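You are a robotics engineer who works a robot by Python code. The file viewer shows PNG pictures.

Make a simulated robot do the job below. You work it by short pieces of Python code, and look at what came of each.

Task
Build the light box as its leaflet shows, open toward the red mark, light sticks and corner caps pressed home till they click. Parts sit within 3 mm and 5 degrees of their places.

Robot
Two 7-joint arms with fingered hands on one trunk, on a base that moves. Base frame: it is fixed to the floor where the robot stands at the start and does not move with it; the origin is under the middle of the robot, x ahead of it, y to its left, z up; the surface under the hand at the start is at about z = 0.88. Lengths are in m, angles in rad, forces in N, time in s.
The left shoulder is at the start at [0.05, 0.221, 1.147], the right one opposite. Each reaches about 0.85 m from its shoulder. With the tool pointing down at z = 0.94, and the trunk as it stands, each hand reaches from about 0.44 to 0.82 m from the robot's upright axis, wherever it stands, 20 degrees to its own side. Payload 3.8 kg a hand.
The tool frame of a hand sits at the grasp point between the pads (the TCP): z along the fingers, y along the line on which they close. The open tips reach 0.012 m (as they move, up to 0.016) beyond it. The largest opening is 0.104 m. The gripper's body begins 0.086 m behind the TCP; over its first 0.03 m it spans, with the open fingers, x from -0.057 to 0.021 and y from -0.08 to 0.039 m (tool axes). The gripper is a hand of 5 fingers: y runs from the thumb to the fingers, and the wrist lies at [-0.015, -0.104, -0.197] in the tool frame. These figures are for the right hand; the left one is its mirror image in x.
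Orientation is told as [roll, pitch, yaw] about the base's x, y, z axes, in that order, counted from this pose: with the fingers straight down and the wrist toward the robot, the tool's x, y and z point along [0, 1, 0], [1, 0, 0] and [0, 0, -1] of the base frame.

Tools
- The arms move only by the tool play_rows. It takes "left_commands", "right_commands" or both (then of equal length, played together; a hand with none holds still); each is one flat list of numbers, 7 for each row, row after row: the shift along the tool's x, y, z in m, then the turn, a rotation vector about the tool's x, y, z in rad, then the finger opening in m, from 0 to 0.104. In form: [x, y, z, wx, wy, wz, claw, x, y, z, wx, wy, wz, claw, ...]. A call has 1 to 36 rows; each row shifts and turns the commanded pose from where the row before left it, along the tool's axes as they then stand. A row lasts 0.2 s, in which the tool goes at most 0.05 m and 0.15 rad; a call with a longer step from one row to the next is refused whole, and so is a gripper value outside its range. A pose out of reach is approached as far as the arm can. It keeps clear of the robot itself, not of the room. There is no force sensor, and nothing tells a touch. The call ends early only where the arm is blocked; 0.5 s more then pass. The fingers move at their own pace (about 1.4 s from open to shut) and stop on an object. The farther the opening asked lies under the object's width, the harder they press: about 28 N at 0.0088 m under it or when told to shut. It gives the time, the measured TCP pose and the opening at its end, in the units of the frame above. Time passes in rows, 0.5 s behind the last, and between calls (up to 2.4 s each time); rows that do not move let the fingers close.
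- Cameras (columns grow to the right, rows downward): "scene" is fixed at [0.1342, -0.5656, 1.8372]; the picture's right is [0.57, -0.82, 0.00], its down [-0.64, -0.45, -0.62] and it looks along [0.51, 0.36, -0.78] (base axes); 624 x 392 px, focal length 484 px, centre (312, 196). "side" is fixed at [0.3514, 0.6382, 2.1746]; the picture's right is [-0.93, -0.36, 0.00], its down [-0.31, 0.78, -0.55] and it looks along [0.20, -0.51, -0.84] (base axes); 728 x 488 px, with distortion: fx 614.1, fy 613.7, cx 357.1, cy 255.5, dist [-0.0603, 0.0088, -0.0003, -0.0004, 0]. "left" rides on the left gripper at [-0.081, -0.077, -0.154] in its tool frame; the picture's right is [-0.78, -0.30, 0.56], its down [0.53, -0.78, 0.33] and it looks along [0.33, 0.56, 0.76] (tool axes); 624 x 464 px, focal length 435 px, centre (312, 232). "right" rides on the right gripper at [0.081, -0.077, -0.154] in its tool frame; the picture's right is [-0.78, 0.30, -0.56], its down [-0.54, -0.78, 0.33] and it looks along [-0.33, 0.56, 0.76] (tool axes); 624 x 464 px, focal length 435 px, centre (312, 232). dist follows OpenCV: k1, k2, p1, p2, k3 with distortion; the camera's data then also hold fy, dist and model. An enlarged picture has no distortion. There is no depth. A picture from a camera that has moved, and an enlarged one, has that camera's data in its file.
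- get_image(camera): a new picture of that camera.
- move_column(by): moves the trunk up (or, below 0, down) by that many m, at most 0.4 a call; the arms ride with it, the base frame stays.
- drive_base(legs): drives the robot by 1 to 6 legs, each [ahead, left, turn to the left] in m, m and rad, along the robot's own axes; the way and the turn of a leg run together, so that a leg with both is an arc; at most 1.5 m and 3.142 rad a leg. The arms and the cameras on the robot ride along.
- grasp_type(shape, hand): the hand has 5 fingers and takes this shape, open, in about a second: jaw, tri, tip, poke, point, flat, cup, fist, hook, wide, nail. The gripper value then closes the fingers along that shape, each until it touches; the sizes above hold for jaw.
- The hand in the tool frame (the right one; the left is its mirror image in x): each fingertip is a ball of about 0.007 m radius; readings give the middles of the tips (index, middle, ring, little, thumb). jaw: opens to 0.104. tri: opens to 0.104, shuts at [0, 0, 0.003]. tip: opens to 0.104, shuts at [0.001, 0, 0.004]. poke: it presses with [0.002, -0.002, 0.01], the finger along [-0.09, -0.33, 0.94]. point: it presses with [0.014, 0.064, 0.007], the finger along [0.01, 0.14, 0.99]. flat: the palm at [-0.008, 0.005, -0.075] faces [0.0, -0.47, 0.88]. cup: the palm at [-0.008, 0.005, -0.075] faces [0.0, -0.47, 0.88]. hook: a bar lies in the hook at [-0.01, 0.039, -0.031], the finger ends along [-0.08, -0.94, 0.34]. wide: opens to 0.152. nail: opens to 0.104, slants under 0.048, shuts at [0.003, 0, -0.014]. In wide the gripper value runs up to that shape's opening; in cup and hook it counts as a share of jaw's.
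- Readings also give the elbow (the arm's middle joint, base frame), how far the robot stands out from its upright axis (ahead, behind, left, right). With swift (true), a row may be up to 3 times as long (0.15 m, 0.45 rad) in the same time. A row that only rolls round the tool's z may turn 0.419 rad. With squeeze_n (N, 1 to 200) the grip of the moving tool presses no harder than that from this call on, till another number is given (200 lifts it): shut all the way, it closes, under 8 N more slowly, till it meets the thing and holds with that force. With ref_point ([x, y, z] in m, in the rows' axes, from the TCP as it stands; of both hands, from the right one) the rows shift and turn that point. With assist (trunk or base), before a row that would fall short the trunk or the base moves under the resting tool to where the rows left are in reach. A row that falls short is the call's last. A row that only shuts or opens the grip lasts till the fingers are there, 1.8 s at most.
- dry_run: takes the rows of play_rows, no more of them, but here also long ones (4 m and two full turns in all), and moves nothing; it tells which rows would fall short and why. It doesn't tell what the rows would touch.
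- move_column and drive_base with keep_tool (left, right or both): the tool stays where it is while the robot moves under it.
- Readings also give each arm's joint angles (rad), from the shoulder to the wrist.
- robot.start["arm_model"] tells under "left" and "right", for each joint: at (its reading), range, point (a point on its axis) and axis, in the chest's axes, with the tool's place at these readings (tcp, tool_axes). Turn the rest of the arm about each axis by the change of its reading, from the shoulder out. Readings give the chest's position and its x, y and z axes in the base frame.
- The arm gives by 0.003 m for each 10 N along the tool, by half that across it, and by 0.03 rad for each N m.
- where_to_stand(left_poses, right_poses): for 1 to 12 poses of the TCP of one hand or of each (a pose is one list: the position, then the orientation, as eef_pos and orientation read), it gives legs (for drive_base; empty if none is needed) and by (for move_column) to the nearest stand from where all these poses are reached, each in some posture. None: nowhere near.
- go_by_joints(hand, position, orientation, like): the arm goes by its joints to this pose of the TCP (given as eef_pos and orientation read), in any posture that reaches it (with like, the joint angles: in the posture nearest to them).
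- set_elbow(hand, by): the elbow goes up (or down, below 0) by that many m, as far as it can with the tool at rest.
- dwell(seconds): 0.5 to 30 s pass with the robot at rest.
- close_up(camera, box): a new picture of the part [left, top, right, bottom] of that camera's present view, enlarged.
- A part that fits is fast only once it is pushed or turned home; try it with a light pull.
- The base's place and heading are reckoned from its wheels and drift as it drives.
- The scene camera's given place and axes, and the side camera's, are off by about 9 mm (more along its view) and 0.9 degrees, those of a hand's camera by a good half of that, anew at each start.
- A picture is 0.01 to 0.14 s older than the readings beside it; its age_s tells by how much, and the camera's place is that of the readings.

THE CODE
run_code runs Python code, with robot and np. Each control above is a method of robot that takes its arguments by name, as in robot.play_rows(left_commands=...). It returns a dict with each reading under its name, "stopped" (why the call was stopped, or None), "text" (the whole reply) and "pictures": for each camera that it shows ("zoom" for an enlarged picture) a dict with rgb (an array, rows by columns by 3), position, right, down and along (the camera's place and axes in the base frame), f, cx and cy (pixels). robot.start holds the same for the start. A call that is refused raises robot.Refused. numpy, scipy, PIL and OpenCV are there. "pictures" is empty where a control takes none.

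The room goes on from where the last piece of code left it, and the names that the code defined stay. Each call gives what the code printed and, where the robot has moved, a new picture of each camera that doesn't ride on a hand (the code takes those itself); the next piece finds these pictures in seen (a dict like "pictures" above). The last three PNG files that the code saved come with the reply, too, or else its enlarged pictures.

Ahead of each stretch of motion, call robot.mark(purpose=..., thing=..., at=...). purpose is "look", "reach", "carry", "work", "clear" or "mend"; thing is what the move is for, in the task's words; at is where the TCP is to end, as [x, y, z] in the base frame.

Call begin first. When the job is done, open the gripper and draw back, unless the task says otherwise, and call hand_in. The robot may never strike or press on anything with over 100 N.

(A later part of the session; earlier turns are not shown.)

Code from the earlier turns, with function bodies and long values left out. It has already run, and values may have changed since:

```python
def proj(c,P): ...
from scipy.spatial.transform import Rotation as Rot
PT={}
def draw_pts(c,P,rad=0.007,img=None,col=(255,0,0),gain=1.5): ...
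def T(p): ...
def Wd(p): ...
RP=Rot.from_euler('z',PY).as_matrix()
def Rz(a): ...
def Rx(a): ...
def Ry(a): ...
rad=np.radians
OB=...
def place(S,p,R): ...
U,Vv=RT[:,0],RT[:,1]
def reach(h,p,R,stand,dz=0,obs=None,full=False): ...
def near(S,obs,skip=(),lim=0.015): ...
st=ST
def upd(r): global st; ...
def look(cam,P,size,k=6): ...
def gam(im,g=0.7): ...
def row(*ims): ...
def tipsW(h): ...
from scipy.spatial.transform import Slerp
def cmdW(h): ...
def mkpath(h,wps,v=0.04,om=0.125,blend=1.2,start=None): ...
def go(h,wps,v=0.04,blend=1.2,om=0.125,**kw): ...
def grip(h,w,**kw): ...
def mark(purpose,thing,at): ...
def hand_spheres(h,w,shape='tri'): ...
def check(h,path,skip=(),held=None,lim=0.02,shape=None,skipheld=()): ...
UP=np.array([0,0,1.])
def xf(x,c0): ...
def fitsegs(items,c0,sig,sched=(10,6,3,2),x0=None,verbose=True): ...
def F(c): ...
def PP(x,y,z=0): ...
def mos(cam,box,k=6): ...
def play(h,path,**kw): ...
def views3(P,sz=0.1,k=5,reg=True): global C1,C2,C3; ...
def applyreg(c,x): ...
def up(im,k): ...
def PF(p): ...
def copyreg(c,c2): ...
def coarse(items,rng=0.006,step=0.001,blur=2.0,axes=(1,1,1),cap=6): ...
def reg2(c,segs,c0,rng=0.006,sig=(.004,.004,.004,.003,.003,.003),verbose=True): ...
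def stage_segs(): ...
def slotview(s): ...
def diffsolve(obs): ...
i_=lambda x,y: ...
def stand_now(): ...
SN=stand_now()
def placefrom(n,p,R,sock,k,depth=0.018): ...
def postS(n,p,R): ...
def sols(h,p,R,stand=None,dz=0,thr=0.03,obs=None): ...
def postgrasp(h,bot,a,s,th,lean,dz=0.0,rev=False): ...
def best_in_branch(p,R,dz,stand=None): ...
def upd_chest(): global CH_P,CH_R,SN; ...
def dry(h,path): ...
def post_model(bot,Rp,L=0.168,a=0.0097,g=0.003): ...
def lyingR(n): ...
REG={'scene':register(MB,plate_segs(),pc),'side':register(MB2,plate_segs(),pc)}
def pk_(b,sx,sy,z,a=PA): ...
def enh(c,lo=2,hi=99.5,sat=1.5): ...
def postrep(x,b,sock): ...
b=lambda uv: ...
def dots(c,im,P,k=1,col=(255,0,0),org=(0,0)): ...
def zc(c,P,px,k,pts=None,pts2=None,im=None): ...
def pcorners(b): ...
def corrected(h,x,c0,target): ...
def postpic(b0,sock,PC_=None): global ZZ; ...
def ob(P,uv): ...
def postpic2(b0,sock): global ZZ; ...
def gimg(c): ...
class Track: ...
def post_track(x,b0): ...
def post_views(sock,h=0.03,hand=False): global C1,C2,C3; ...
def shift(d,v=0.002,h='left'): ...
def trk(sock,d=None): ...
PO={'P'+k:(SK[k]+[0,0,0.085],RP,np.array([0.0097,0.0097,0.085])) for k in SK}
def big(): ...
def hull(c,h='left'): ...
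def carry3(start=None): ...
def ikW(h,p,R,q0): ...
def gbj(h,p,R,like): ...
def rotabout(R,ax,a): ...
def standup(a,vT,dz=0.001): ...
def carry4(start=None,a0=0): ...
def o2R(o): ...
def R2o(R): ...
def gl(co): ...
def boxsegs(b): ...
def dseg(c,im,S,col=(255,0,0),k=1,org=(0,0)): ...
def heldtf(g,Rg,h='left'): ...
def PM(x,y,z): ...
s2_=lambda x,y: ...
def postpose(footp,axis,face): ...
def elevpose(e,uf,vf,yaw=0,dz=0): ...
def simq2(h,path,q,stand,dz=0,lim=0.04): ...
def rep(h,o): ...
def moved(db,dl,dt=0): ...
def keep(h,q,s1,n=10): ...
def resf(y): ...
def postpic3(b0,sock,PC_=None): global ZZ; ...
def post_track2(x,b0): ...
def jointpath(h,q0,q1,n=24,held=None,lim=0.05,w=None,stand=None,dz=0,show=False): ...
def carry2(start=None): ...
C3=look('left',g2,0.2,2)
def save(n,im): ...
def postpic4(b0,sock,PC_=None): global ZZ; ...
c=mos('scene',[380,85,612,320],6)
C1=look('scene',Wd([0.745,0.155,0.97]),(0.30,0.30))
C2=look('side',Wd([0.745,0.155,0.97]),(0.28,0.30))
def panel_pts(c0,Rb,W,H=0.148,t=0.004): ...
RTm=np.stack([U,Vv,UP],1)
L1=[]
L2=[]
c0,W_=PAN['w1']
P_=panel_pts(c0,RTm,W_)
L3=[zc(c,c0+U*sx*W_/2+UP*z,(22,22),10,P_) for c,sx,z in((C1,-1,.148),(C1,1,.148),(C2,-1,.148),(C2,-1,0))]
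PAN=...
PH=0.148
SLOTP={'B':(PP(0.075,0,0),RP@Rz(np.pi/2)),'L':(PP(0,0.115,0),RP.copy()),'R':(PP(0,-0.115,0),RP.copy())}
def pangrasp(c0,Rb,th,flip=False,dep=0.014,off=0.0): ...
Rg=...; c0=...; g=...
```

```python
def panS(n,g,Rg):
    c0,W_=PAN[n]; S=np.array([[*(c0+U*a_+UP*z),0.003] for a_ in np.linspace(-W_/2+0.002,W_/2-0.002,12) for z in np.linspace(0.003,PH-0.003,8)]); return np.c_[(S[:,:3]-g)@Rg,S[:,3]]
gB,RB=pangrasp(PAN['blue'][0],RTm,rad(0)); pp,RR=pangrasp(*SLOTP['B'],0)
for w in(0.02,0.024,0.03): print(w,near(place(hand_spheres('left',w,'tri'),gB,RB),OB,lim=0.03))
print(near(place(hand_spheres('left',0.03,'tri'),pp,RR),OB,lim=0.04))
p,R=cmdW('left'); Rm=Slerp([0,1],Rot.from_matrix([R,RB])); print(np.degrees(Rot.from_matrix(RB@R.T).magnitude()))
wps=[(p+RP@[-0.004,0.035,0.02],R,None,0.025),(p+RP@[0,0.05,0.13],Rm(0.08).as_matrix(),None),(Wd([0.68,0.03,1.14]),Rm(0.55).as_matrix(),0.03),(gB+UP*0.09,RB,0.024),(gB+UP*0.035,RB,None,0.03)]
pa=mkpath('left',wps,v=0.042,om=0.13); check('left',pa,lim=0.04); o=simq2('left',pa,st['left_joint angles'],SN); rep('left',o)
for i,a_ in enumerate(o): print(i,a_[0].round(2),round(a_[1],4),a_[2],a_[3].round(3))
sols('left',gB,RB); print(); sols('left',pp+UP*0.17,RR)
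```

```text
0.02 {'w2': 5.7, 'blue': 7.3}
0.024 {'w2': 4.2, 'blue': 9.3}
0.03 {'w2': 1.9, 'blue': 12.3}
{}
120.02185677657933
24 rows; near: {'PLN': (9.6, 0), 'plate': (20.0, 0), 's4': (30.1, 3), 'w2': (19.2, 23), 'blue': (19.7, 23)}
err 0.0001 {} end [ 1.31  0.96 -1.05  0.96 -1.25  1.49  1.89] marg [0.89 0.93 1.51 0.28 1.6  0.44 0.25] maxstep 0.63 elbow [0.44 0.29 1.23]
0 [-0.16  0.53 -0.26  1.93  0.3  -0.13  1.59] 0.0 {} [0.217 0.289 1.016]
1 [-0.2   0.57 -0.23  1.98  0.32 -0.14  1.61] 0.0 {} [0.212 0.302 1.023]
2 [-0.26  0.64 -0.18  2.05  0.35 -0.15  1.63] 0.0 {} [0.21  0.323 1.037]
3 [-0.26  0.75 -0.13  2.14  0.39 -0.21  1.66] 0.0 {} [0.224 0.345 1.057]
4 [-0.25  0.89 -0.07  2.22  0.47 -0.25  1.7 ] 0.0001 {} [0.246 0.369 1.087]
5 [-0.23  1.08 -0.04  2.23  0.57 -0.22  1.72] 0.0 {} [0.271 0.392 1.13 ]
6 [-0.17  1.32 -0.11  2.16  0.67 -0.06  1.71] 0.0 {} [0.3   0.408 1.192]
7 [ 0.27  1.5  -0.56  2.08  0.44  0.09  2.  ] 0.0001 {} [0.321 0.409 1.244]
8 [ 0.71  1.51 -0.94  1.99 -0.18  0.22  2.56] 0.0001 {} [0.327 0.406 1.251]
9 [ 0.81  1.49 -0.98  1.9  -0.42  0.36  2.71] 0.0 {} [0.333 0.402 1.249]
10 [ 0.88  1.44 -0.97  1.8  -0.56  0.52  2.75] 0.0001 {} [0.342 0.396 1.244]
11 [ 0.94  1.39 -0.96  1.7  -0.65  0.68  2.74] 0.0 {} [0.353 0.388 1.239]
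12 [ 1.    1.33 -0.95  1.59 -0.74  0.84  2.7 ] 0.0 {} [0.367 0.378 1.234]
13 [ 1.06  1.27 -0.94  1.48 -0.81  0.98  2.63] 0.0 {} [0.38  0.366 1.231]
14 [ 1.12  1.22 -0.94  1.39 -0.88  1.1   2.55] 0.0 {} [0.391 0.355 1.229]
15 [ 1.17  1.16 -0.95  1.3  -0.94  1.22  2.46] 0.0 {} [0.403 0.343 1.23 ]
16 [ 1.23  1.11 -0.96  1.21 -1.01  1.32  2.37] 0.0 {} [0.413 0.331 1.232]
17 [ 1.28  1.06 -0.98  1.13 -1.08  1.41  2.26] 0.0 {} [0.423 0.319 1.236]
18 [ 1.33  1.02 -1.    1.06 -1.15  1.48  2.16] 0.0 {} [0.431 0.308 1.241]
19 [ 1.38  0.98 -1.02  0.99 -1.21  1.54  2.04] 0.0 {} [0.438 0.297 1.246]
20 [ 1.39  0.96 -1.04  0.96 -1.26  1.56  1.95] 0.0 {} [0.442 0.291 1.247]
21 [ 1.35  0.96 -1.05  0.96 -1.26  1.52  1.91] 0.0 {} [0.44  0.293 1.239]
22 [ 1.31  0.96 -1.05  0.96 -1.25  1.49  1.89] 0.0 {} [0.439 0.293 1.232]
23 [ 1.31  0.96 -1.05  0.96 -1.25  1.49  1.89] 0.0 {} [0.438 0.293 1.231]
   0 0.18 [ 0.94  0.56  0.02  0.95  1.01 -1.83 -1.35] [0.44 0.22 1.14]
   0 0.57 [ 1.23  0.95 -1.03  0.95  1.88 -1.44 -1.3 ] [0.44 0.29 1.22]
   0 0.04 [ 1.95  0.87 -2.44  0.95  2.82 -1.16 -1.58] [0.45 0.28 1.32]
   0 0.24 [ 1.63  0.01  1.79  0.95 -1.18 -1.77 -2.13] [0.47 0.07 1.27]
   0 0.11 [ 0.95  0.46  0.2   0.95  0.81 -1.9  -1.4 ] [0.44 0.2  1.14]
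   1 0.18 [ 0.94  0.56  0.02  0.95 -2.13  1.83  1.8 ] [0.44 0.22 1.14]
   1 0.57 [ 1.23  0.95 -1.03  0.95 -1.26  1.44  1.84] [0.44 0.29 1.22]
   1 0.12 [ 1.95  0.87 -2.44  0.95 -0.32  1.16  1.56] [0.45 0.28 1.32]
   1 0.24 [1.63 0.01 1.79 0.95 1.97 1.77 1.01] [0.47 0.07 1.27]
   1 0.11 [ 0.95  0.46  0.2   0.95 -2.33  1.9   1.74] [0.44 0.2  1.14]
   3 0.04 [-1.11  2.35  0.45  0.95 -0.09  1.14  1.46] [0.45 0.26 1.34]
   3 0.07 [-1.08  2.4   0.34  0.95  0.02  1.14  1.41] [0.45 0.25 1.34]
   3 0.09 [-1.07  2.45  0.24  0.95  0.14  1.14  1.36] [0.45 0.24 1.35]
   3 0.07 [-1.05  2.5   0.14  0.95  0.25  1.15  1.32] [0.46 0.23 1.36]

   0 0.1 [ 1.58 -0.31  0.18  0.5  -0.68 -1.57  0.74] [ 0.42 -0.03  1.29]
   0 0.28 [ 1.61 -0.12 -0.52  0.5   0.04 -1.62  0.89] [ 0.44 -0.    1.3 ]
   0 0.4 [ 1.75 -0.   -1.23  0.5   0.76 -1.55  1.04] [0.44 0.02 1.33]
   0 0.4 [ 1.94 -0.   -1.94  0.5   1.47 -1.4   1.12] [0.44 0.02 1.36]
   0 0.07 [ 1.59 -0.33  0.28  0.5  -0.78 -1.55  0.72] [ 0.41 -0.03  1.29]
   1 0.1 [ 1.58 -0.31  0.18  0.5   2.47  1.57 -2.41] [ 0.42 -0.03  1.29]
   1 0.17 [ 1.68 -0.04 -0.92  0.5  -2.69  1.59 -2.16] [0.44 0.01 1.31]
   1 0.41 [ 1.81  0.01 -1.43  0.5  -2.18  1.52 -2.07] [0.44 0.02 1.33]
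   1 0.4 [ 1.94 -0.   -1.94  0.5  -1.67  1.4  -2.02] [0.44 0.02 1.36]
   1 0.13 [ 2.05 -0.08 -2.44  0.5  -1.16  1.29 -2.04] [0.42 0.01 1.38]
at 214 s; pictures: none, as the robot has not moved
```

```python
p1=mkpath('left',[(p+RP@[-0.004,0.035,0.02],R,None,0.025),(p+RP@[0,0.04,0.17],R@Rx(rad(8)),0.03)],v=0.042,om=0.13); check('left',p1,lim=0.04); o=simq2('left',p1,st['left_joint angles'],SN); rep('left',o)
qb,e_=ikW('left',gB+UP*0.09,RB,[1.35,1.0,-1.1,1.0,1.88,-1.5,-1.3]); print(qb.round(2),e_)
P=jointpath('left',o[-1][0],qb,show=True,w=0.03); o2=simq2('left',P,o[-1][0],SN); rep('left',o2)
pp,RR=pangrasp(*SLOTP['B'],0); Rm=Slerp([0,1],Rot.from_matrix([RB,RR]))
def carryB(start=None): return mkpath('left',[(gB+UP*0.035,RB,None,0.015),(gB+UP*0.185,RB,None),(Wd([0.745,-0.03,1.235]),Rm(0.5).as_matrix(),None),(pp+UP*0.185,RR,None),(pp+UP*0.172,RR,None,0.01)],v=0.04,om=0.11,start=start)
pb=carryB((gB,RB,0.0005)); t_=OB.pop('blue'); check('left',pb,held=panS('blue',gB,RB),lim=0.04); OB['blue']=t_
qg=simq2('left',mkpath('left',[(gB,RB,None)],start=(gB+UP*0.09,RB,0.02)),qb,SN)[-1][0]; o3=simq2('left',pb+mkpath('left',[(pp,RR,None)],start=pb[-1]),qg,SN); rep('left',o3)
```

```text
8 rows; near: {'PLN': (9.5, 0), 'plate': (19.8, 0), 's4': (31.6, 3)}
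err 0.0001 {} end [-0.14  1.05 -0.03  2.28  0.69 -0.33  1.81] marg [0.9  0.93 2.3  0.23 2.17 1.68 1.19] maxstep 0.12 elbow [0.28 0.38 1.12]
[ 1.43  0.96 -1.08  0.95  1.9  -1.57 -1.2 ] 2.813126516267468e-17
24 rows; near: {'PLN': (42.4, 2), 'PLF': (38.4, 7), 'blue': (11.9, 19), 'w2': (42.5, 20)}
arm {}
[[0.59, -0.07, 1.14], [0.65, -0.05, 1.07], [0.69, -0.02, 1.03], [0.71, 0.02, 1.01], [0.73, 0.05, 1.02], [0.74, 0.09, 1.07]]
err 0.0001 {} end [ 1.28  0.89 -0.76  0.95  1.69 -1.67 -1.18] marg [1.01 1.29 1.77 0.23 1.18 0.34 1.19] maxstep 0.17 elbow [0.45 0.28 1.23]
27 rows; near: {'w2': (-2.8, 0), 'w1': (33.6, 0), 'held-rack': (-12.3, 0), 'held-tray': (1.3, 0), 'held-table': (7.9, 0), 'held-w2': (32.7, 0), 'held-PLF': (2.0, 26), 'held-PRF': (2.0, 26)}
err 0.0001 {} end [ 1.55  0.13 -1.54  0.73  0.89 -1.35  1.32] marg [1.14 0.39 1.02 0.42 0.94 0.3  1.68] maxstep 0.23 elbow [0.46 0.05 1.26]
at 214 s; pictures: none, as the robot has not moved
```

```python
wps=[(p+RP@[-0.004,0.035,0.02],R,None,0.025),(p+RP@[0,0.04,0.15],R@Rx(rad(8)),None)]
for i,z in((4,1.135),(8,1.135),(12,1.135),(16,1.13),(20,1.125)):
    q_=P[i][0].copy(); q_[2]=z; wps.append((q_,P[i][1],0.042-0.024*i/20))
wps+=[(gB+UP*0.075,RB,0.018),(gB+UP*0.032-Vv*0.001,RB,None,0.03)]
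pa=mkpath('left',wps,v=0.042,om=0.14); check('left',pa,lim=0.04); o=simq2('left',pa,st['left_joint angles'],SN); rep('left',o)
print(np.array([a_[0] for a_ in o[::2]]).round(2))
```

```text
26 rows; near: {'PLN': (9.6, 0), 'plate': (20.0, 0), 's4': (30.7, 3), 'blue': (15.0, 25), 'w2': (19.7, 25)}
err 0.0001 {} end [ 1.14  0.88 -0.7   0.96  1.65 -1.59 -1.23] marg [0.9  0.93 1.86 0.27 1.21 0.36 1.22] maxstep 0.24 elbow [0.44 0.28 1.2 ]
[[-0.16  0.53 -0.26  1.93  0.3  -0.13  1.59]
 [-0.25  0.64 -0.18  2.05  0.35 -0.15  1.63]
 [-0.21  0.88 -0.11  2.2   0.52 -0.26  1.74]
 [-0.04  1.16 -0.12  2.22  0.71 -0.34  1.78]
 [ 0.4   1.31 -0.43  2.1   0.97 -0.49  1.51]
 [ 0.67  1.25 -0.56  1.96  1.24 -0.73  1.05]
 [ 0.85  1.16 -0.61  1.79  1.36 -0.97  0.67]
 [ 0.99  1.07 -0.65  1.62  1.43 -1.19  0.32]
 [ 1.09  1.   -0.68  1.44  1.5  -1.35 -0.04]
 [ 1.17  0.94 -0.7   1.27  1.55 -1.48 -0.41]
 [ 1.22  0.9  -0.71  1.11  1.59 -1.59 -0.77]
 [ 1.22  0.88 -0.7   0.98  1.64 -1.65 -1.12]
 [ 1.15  0.88 -0.7   0.96  1.65 -1.6  -1.23]]
at 214 s; pictures: none, as the robot has not moved
```

```python
mark('reach','blue back panel',gB); play('left',pa)
def pansegs(c0,Rb,W,H=0.148,t=0.004,ch=0.0025):
    S=[]
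    for sy in(1,-1):
        P_=[c0+Rb@[a_,sy*t/2,z] for a_,z in((-W/2+ch,0),(W/2-ch,0),(W/2,ch),(W/2,H-ch),(W/2-ch,H),(-W/2+ch,H),(-W/2,H-ch),(-W/2,ch))]
        S+=[(P_[i],P_[(i+1)%8]) for i in range(8)]
    return S
views3(gB+UP*0.015,0.16,3); L=[]
for c in(C1,C2,C3):
    im=enh(c).copy()
    for n in PAN: dseg(c,im,pansegs(PAN[n][0],RTm,PAN[n][1]))
    draw_pts(c,tipsW('left')[[0,1,4]],img=im,col=(0,0,255)); L.append(im)
save('a.png',row(*L)); print([T(t) for t in tipsW('left')[[0,1,4]]])
```

```text
t 219.6 cmdT [0.7434 0.1169 1.061 ] meas-cmd [-0.6 -0.8  2.2] [0.03 0.19 0.26] w 0.0192 q [ 1.12  0.86 -0.63  0.96  1.61 -1.62 -1.22] elbowT [0.43 0.28 1.2 ]
[array([0.7347, 0.1004, 1.0578]), array([0.7525, 0.1005, 1.0582]), array([0.7432, 0.1331, 1.0585])]
at 220 s; pictures: scene, side, a.png
```

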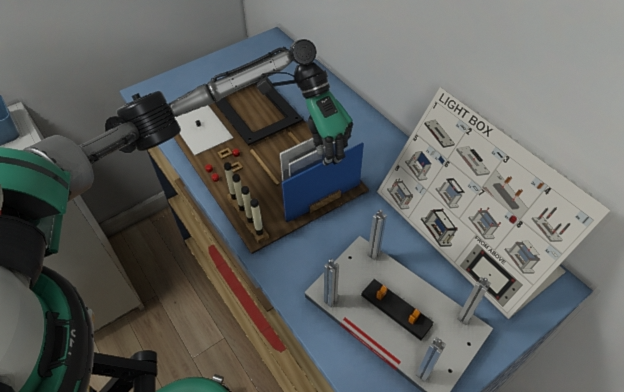

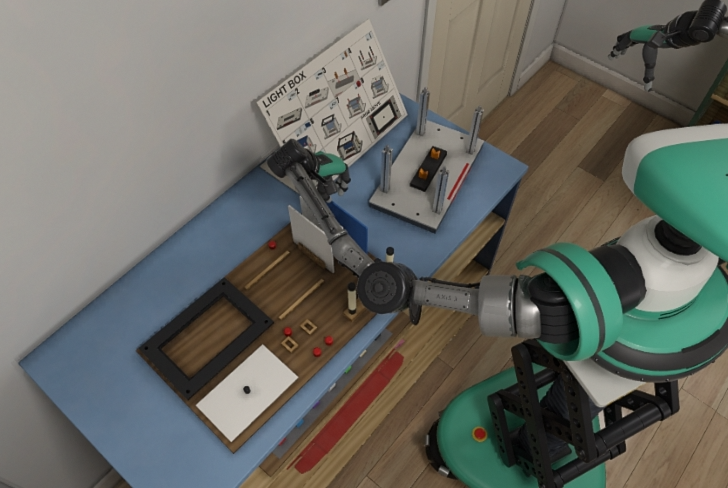

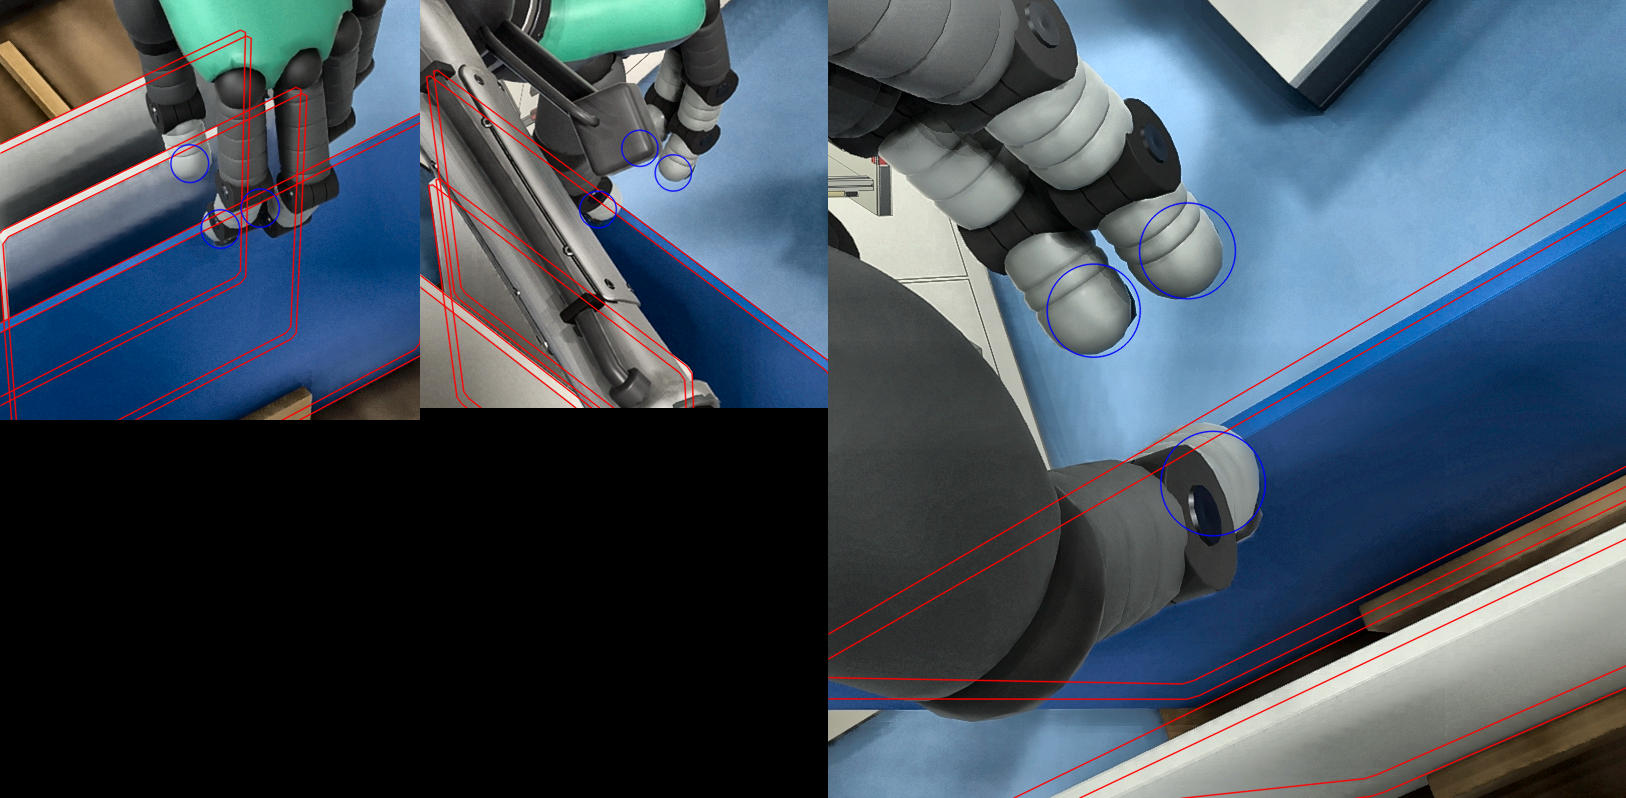

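```python
go('left',[(gB+Vv*0.0008-UP*0.0015,None,None,0.015)],blend=0.7)
views3(gB+UP*0.0,0.10,4); L=[]
for c in(C1,C2,C3):
    im=enh(c).copy()
    for n in ('blue','w2'): dseg(c,im,pansegs(PAN[n][0],RTm,PAN[n][1]))
    draw_pts(c,tipsW('left')[[0,1,4]],img=im,col=(0,0,255)); L.append(up(im,1.6) if c is not C3 else im)
grip('left',0.0005); print(np.array(st['left_fingertips'])[[0,1,4]]); gBc=cmdW('left')[0]
C3=look('left',gB,0.075,4); im=enh(C3).copy(); dseg(C3,im,pansegs(PAN['blue'][0],RTm,0.218)); L.append(im); save('a.png',row(*L))
```

```text
t 220.7 cmdT [0.7434 0.1187 1.0275] meas-cmd [-1.6 -0.8  2.2] [0.08 0.29 0.29] w 0.0192 q [ 1.08  0.87 -0.67  0.95  1.64 -1.55 -1.26] elbowT [0.43 0.29 1.19]
t 222.0 cmdT [0.7434 0.1187 1.0275] meas-cmd [-1.6 -0.8  2. ] [0.08 0.23 0.29] w 0.0017 q [ 1.08  0.87 -0.67  0.95  1.64 -1.55 -1.26] elbowT [0.43 0.29 1.19]
[[-0.0075  0.0063  0.0026]
 [ 0.008   0.006   0.0036]
 [ 0.0004 -0.0081  0.002 ]]
scaled
at 222 s; pictures: scene, side, a.png
```

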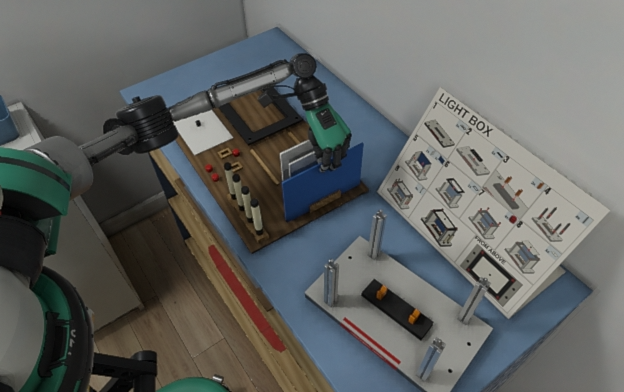

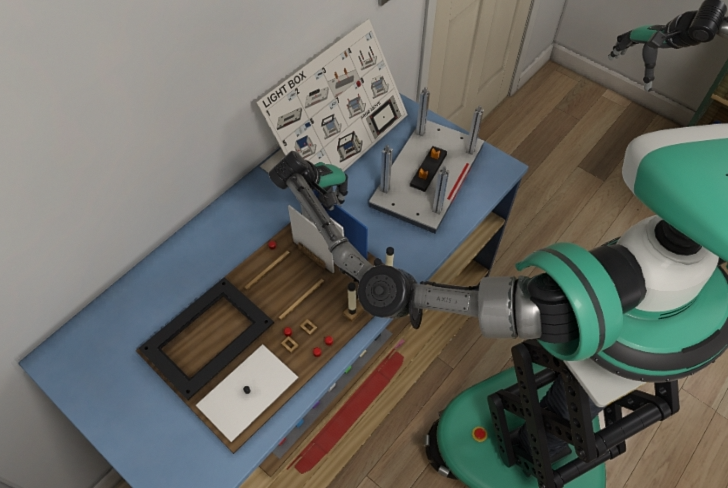

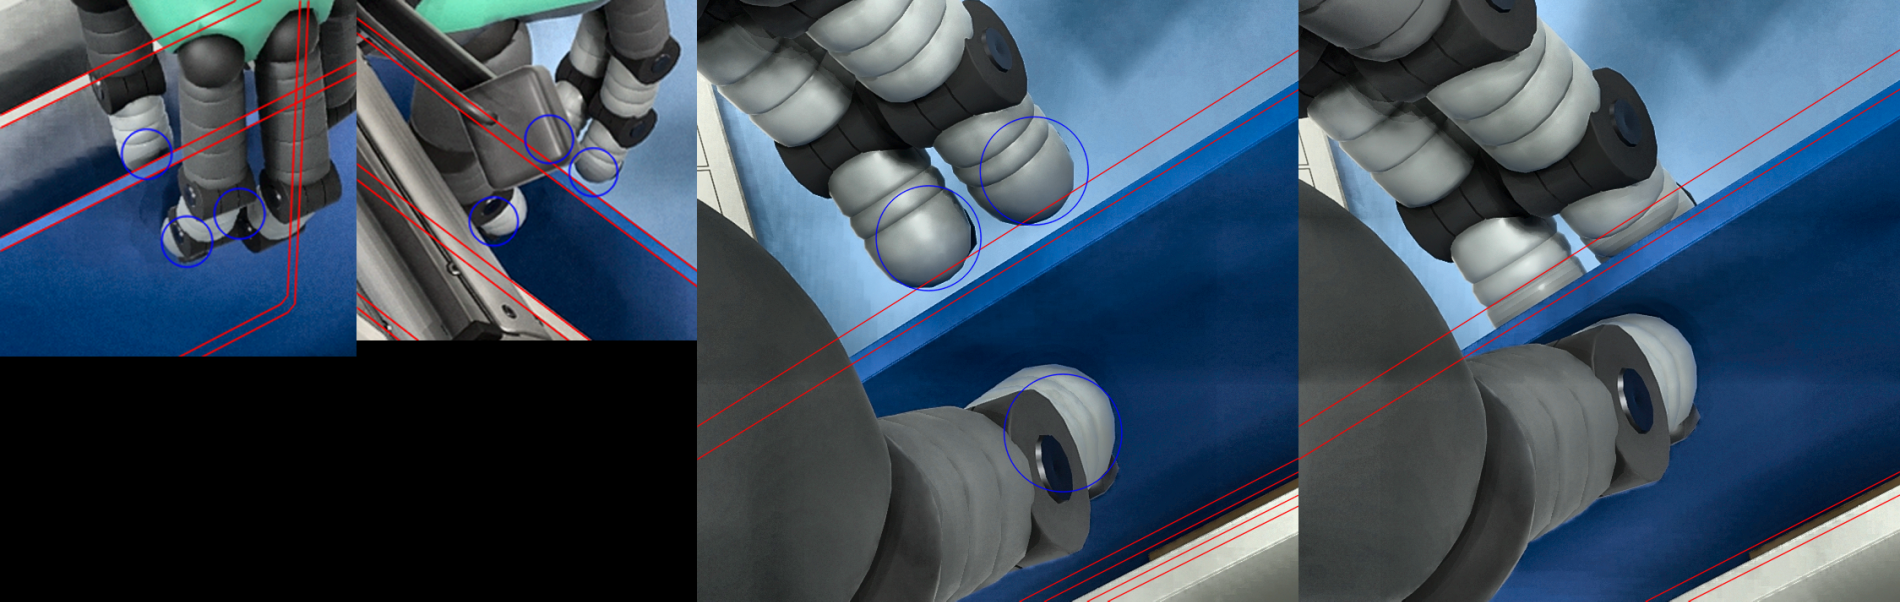

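```python
mark('carry','blue back panel',pp); go('left',[(gBc+UP*0.04,None,None,0.012)],blend=0.8)
tf=heldtf(gBc,RB); S=[(tf(a_),tf(b_)) for a_,b_ in pansegs(PAN['blue'][0],RTm,0.218)]
C1=look('scene',Wd([0.745,0.12,1.0]),(0.30,0.30)); C2=look('side',Wd([0.745,0.12,1.0]),(0.28,0.30)); applyreg(C1,REG['scene']); applyreg(C2,REG['side'])
save('a.png',row(*[dseg(c,enh(c).copy(),S) for c in(C1,C2)])); print(np.array(st['left_fingertips'])[[0,1,4]])
```

```text
t 223.5 cmdT [0.7434 0.1187 1.0675] meas-cmd [-0.6 -1.6  2.8] [-0.07  0.21 -0.03] w 0.0 q [ 1.15  0.87 -0.66  0.96  1.63 -1.62 -1.22] elbowT [0.43 0.28 1.2 ]
[[-0.0123  0.0035  0.0037]
 [ 0.008   0.0048  0.005 ]
 [-0.0011 -0.0083  0.002 ]]
at 224 s; pictures: scene, side, a.png
```

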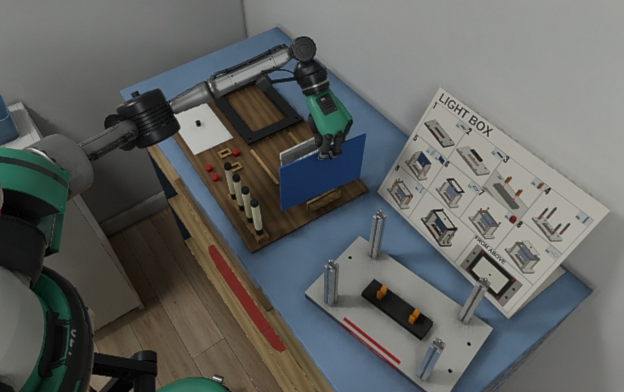

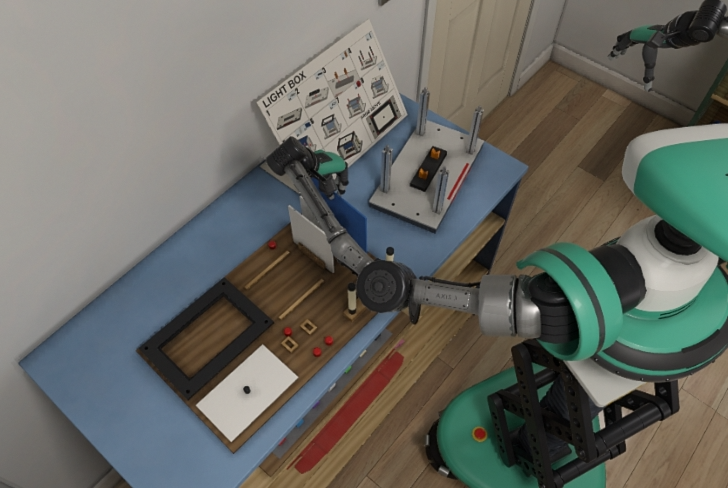

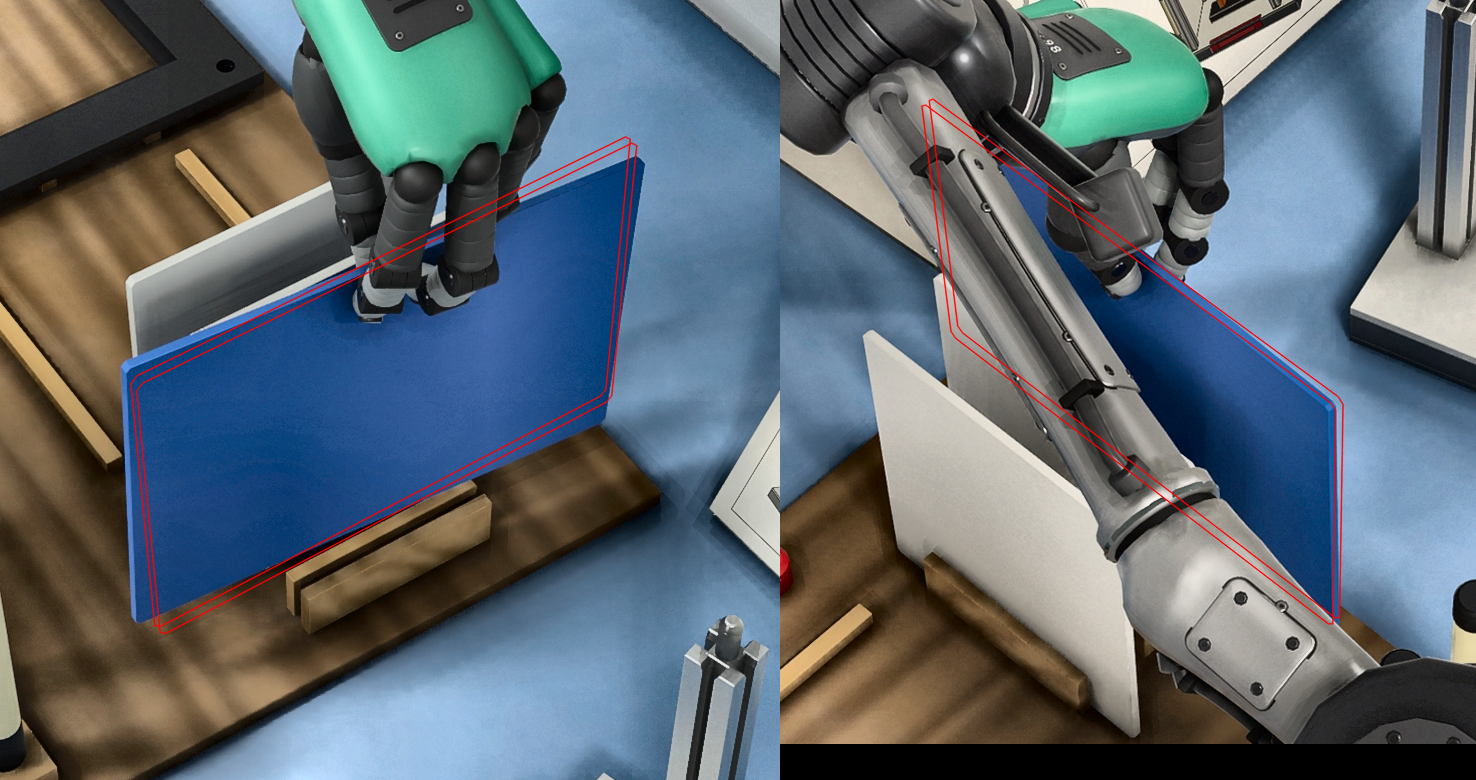

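```python
Ha=look('left',gBc+UP*0.04,0.075,4)
upd(robot.dwell(seconds=0.6)); print(st['left_grip_width'],np.array(st['left_fingertips'])[[0,1,4]])
Hb=look('left',gBc+UP*0.04,0.075,4)
c=look('scene',gBc+UP*0.05,(0.10,0.10)); save('a.png',row(enh(Ha),enh(Hb),up(enh(c),2.5)))
```

```text
0.0003 [[-0.007   0.007   0.0042]
 [ 0.0089  0.0039  0.0029]
 [-0.0016 -0.0073  0.0021]]
scaled
at 224 s; pictures: scene, side, a.png
```

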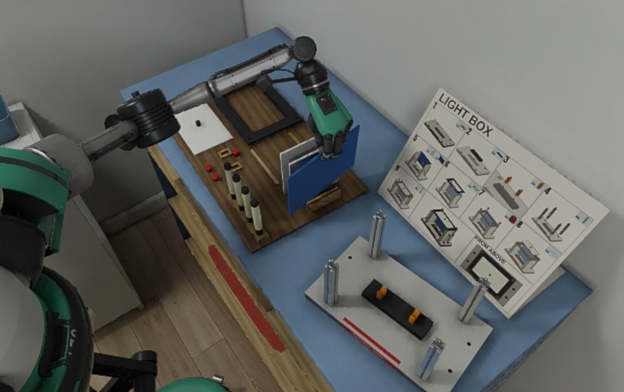

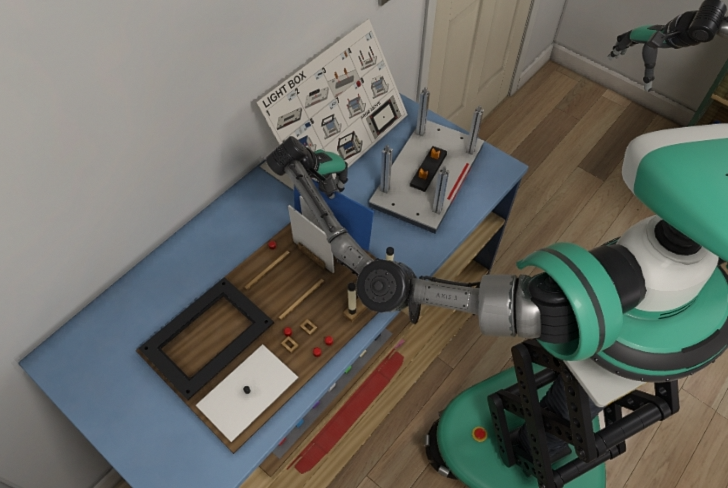

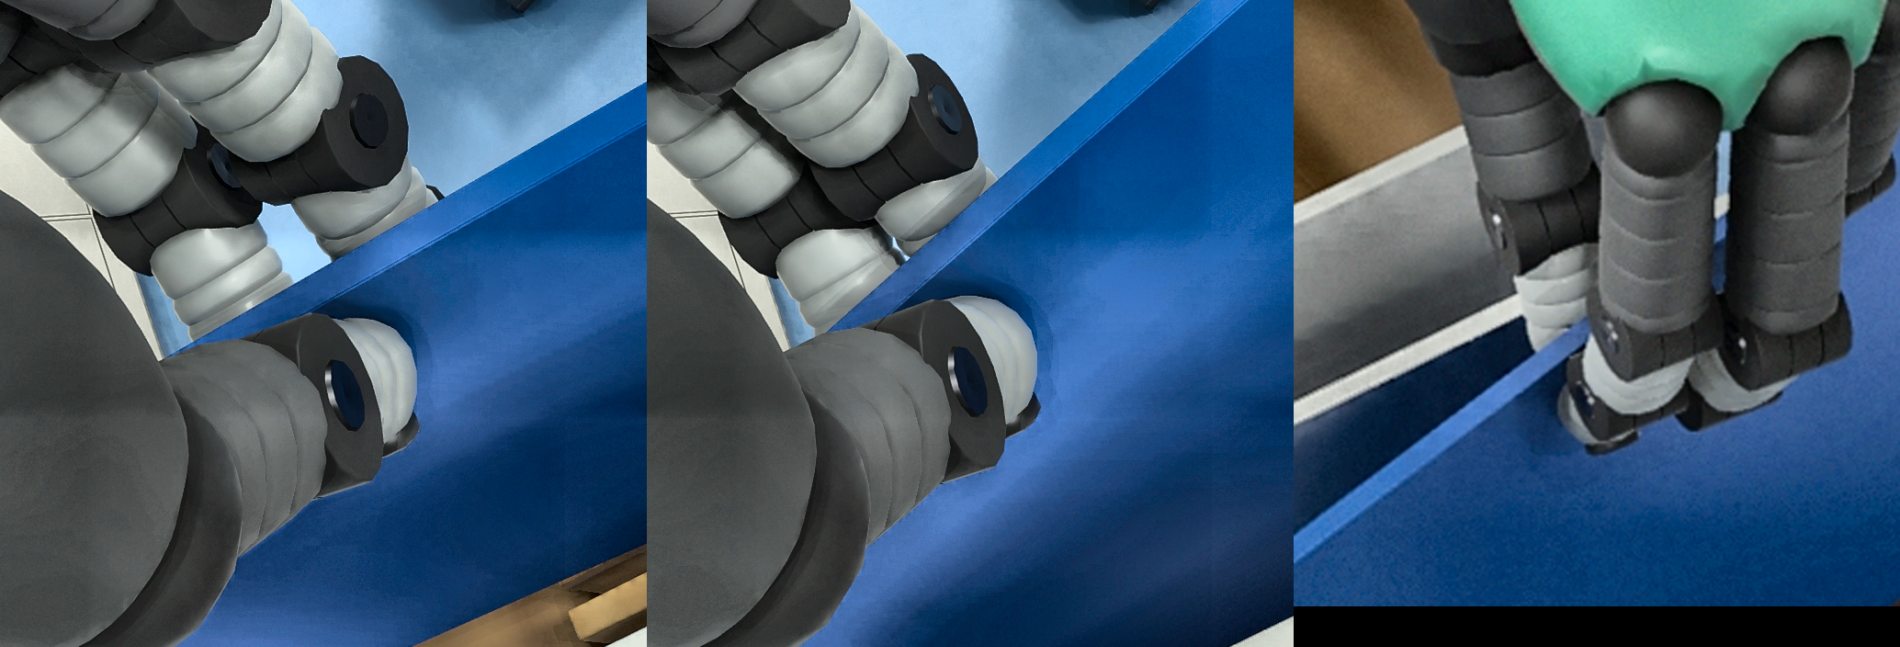

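```python
def ft():
    t=np.array(st['left_fingertips'])[[0,1,4]]*1000; print(st['time_s'],st['left_grip_width'],t.round(1).tolist(),'yaw',np.degrees(np.arctan2(t[0,1]-t[1,1],t[1,0]-t[0,0])).round(1))
upd(robot.play_rows(left_commands=[0,0,0,0,0,0,0.0005],squeeze_n=10)); ft(); L=[]
for i in range(3):
    L.append(enh(look('scene',Wd([0.745,0.12,1.0]),(0.28,0.28),4)))
    upd(robot.dwell(seconds=0.5)); ft()
L.append(enh(look('scene',Wd([0.745,0.12,1.0]),(0.28,0.28),4))); save('a.png',row(*L))
```

```text
224.8 0.0013 [[-9.4, 7.7, 3.0], [8.5, 4.6, 3.2], [-2.3, -7.5, 1.9]] yaw 9.8
225.3 0.001 [[-8.2, 6.4, 2.9], [9.1, 5.4, 3.8], [-0.4, -8.1, 3.2]] yaw 3.3
225.8 0.001 [[-8.1, 7.3, 3.9], [8.7, 5.9, 3.2], [-0.4, -8.1, 3.2]] yaw 4.8
226.3 0.0011 [[-8.1, 7.3, 3.9], [8.7, 5.9, 3.2], [-0.4, -8.1, 3.2]] yaw 4.8
scaled
at 226 s; pictures: scene, side, a.png
```

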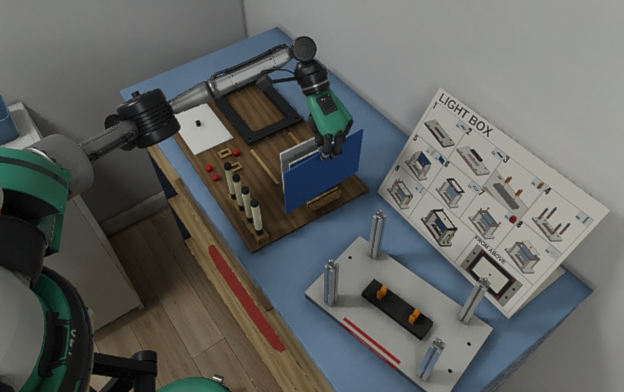

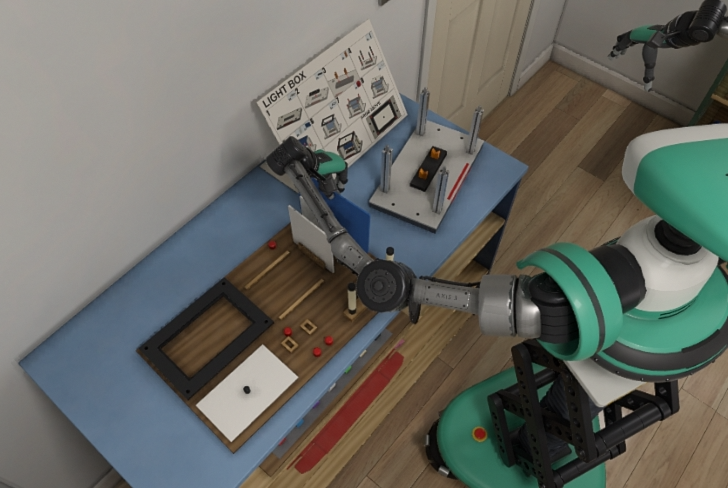

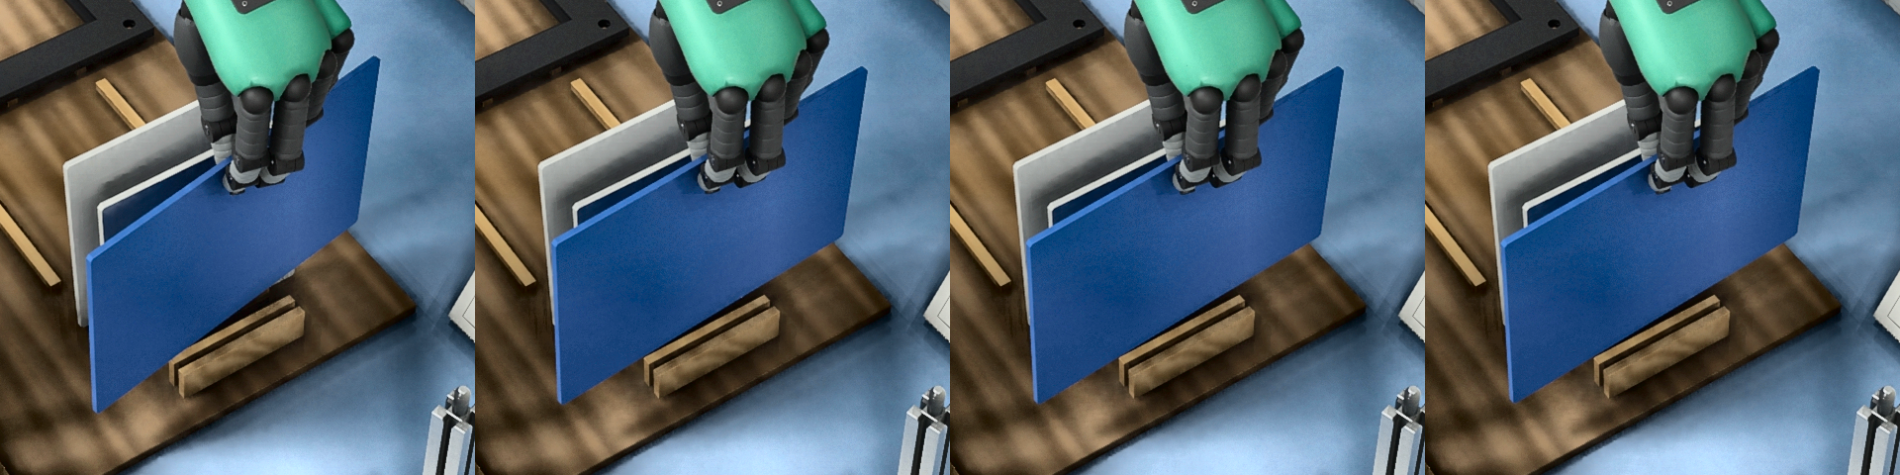

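```python
def pan_sil(c,c0,Rb,W,H=0.148,t=0.004,m=0.005,sides='btlr'):
    f=F(c); S=[]; ctr_=proj(f,c0+Rb[:,2]*H/2)[0]
    for k,(a_,b_) in zip('btlr',(((-W/2+m,0),(W/2-m,0)),((-W/2+m,H),(W/2-m,H)),((-W/2,m),(-W/2,H-m)),((W/2,m),(W/2,H-m)))):
        if k not in sides: continue
        best=None
        for sy in(1,-1):
            A,B=c0+Rb@[a_[0],sy*t/2,a_[1]],c0+Rb@[b_[0],sy*t/2,b_[1]]; u=proj(f,np.array([A,B])); dd=u[1]-u[0]; dd/=np.linalg.norm(dd); dist=abs(dd[0]*(ctr_-u[0])[1]-dd[1]*(ctr_-u[0])[0])
            if best is None or dist>best[0]: best=(dist,A,B)
        S.append((best[1],best[2]))
    return S
def panfit(cs,c0,Rb,W,sched=(14,8,4,2.5),sides=None):
    for it in range(2):
        cc=c0+Rb[:,2]*PH/2; x=fitsegs([(c,pan_sil(c,c0,Rb,W,sides=(sides or {}).get(c['cam'],'btlr'))) for c in cs],cc,[.01,.01,.01,.1,.1,.1],sched if it==0 else sched[-2:],verbose=it==1)
        c0=xf(x,cc)(c0); Rb=Rot.from_rotvec(x[3:]).as_matrix()@Rb
    return c0,Rb
tf=heldtf(gBc,RB); M=Rz(rad(4.8)); pc_=cmdW('left')[0]; c0=pc_+M@(tf(PAN['blue'][0])-pc_); Rb=M@RTm
C1=look('scene',Wd([0.745,0.12,1.0]),(0.30,0.30)); C2=look('side',Wd([0.745,0.12,1.0]),(0.28,0.30)); applyreg(C1,REG['scene']); applyreg(C2,REG['side'])
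c0,Rb=panfit([C1,C2],c0,Rb,0.218,sides={'side':'tl'}); print(T(c0),np.degrees(Rot.from_matrix(RTm.T@Rb).as_rotvec()))
save('a.png',row(*[dseg(c,enh(c).copy(),pansegs(c0,Rb,0.218)) for c in(C1,C2)]))
```

```text
fit [-0.  0. -0.] [ 0. -0. -0.] sd [0.09 0.06 0.14 0.06 0.09 0.05] [(148, 0.15), (71, 0.22)]
[0.7425 0.1212 0.9313] [2.0611 0.2352 3.7259]
at 226 s; pictures: a.png
```

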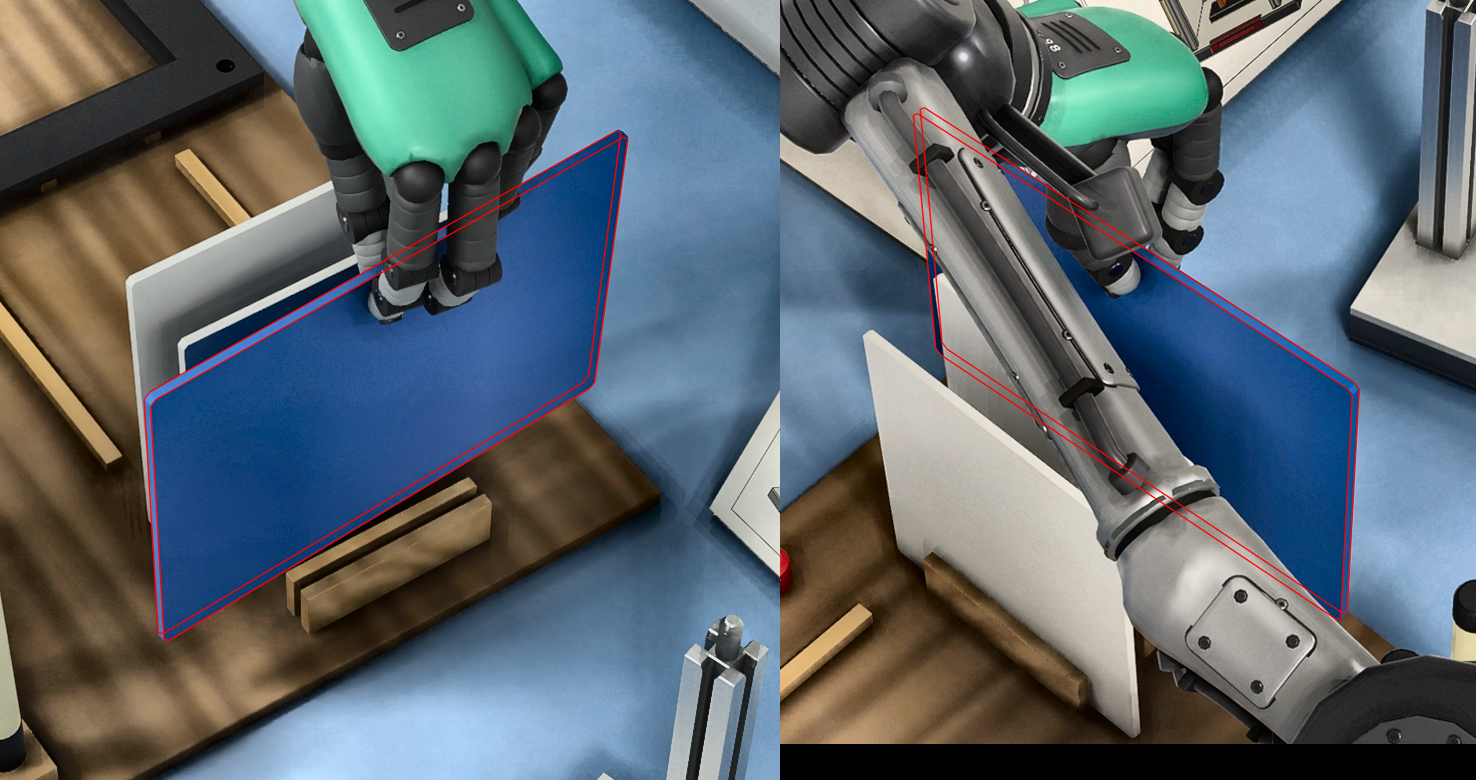

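```python
def handfor(c0,Rb,c0t,Rbt,h='left'):
    p,R=cmdW(h); M=Rbt@Rb.T; return c0t+M@(p-c0),M@R
def panSh(c0,Rb,W_,h='left'):
    p,R=cmdW(h); S=np.array([[*(c0+Rb[:,0]*a_+Rb[:,2]*z),0.003] for a_ in np.linspace(-W_/2+0.002,W_/2-0.002,14) for z in np.linspace(0.003,PH-0.003,9)]); return np.c_[(S[:,:3]-p)@R,S[:,3]]
OB.pop('blue',None); Sh=panSh(c0,Rb,0.218)
cB,RbB=SLOTP['B']; pp,RR=handfor(c0,Rb,cB+UP*0.176,RbB); p,R=cmdW('left'); Rm=Slerp([0,1],Rot.from_matrix([R,RR]))
pa=mkpath('left',[(p+UP*0.10-Vv*0.02,R,None),(Wd([0.745,0.05,1.232]),Rm(0.12).as_matrix(),None),(Wd([0.755,-0.08,1.238]),Rm(0.62).as_matrix(),None),(pp+UP*0.012,RR,None),(pp,RR,None,0.008)],v=0.032,om=0.09,blend=1.8)
check('left',pa,held=Sh,lim=0.04); rep('left',simq2('left',pa,st['left_joint angles'],SN))
play('left',pa); ft()
def pan_views(cb):
    global C1,C2
    C1=look('scene',cb+UP*0.06,(0.30,0.30)); C2=look('side',cb+UP*0.06,(0.28,0.32)); applyreg(C1,REG['scene']); applyreg(C2,REG['side'])
pan_views(cB+UP*0.176); c0,Rb=cB+UP*0.176,RbB
save('a.png',row(*[dseg(c,enh(c).copy(),pansegs(c0,Rb,0.218)) for c in(C1,C2)]))
```

```text
29 rows; near: {'w2': (29.8, 0), 'held-rack': (19.9, 0), 'held-w2': (25.4, 0), 'held-PLF': (6.0, 28), 'held-PRF': (6.0, 28)}
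err 0.0001 {} end [ 1.69  0.06 -1.09  0.66  0.62 -1.59  1.01] marg [1.27 0.45 1.47 0.61 1.23 0.26 1.77] maxstep 0.14 elbow [0.45 0.04 1.31]
t 232.9 cmdT [ 0.7742 -0.1882  1.2204] meas-cmd [ 1.2 -0.5  2.9] [-0.06  0.12 -0.15] w 0.0 q [ 1.7   0.05 -1.09  0.64  0.62 -1.59  1.  ] elbowT [0.45 0.04 1.31]
232.9 0.0 [[-9.2, 5.7, 3.9], [8.7, 5.9, 3.2], [-0.4, -8.8, 3.3]] yaw -0.6
at 233 s; pictures: scene, side, a.png
```

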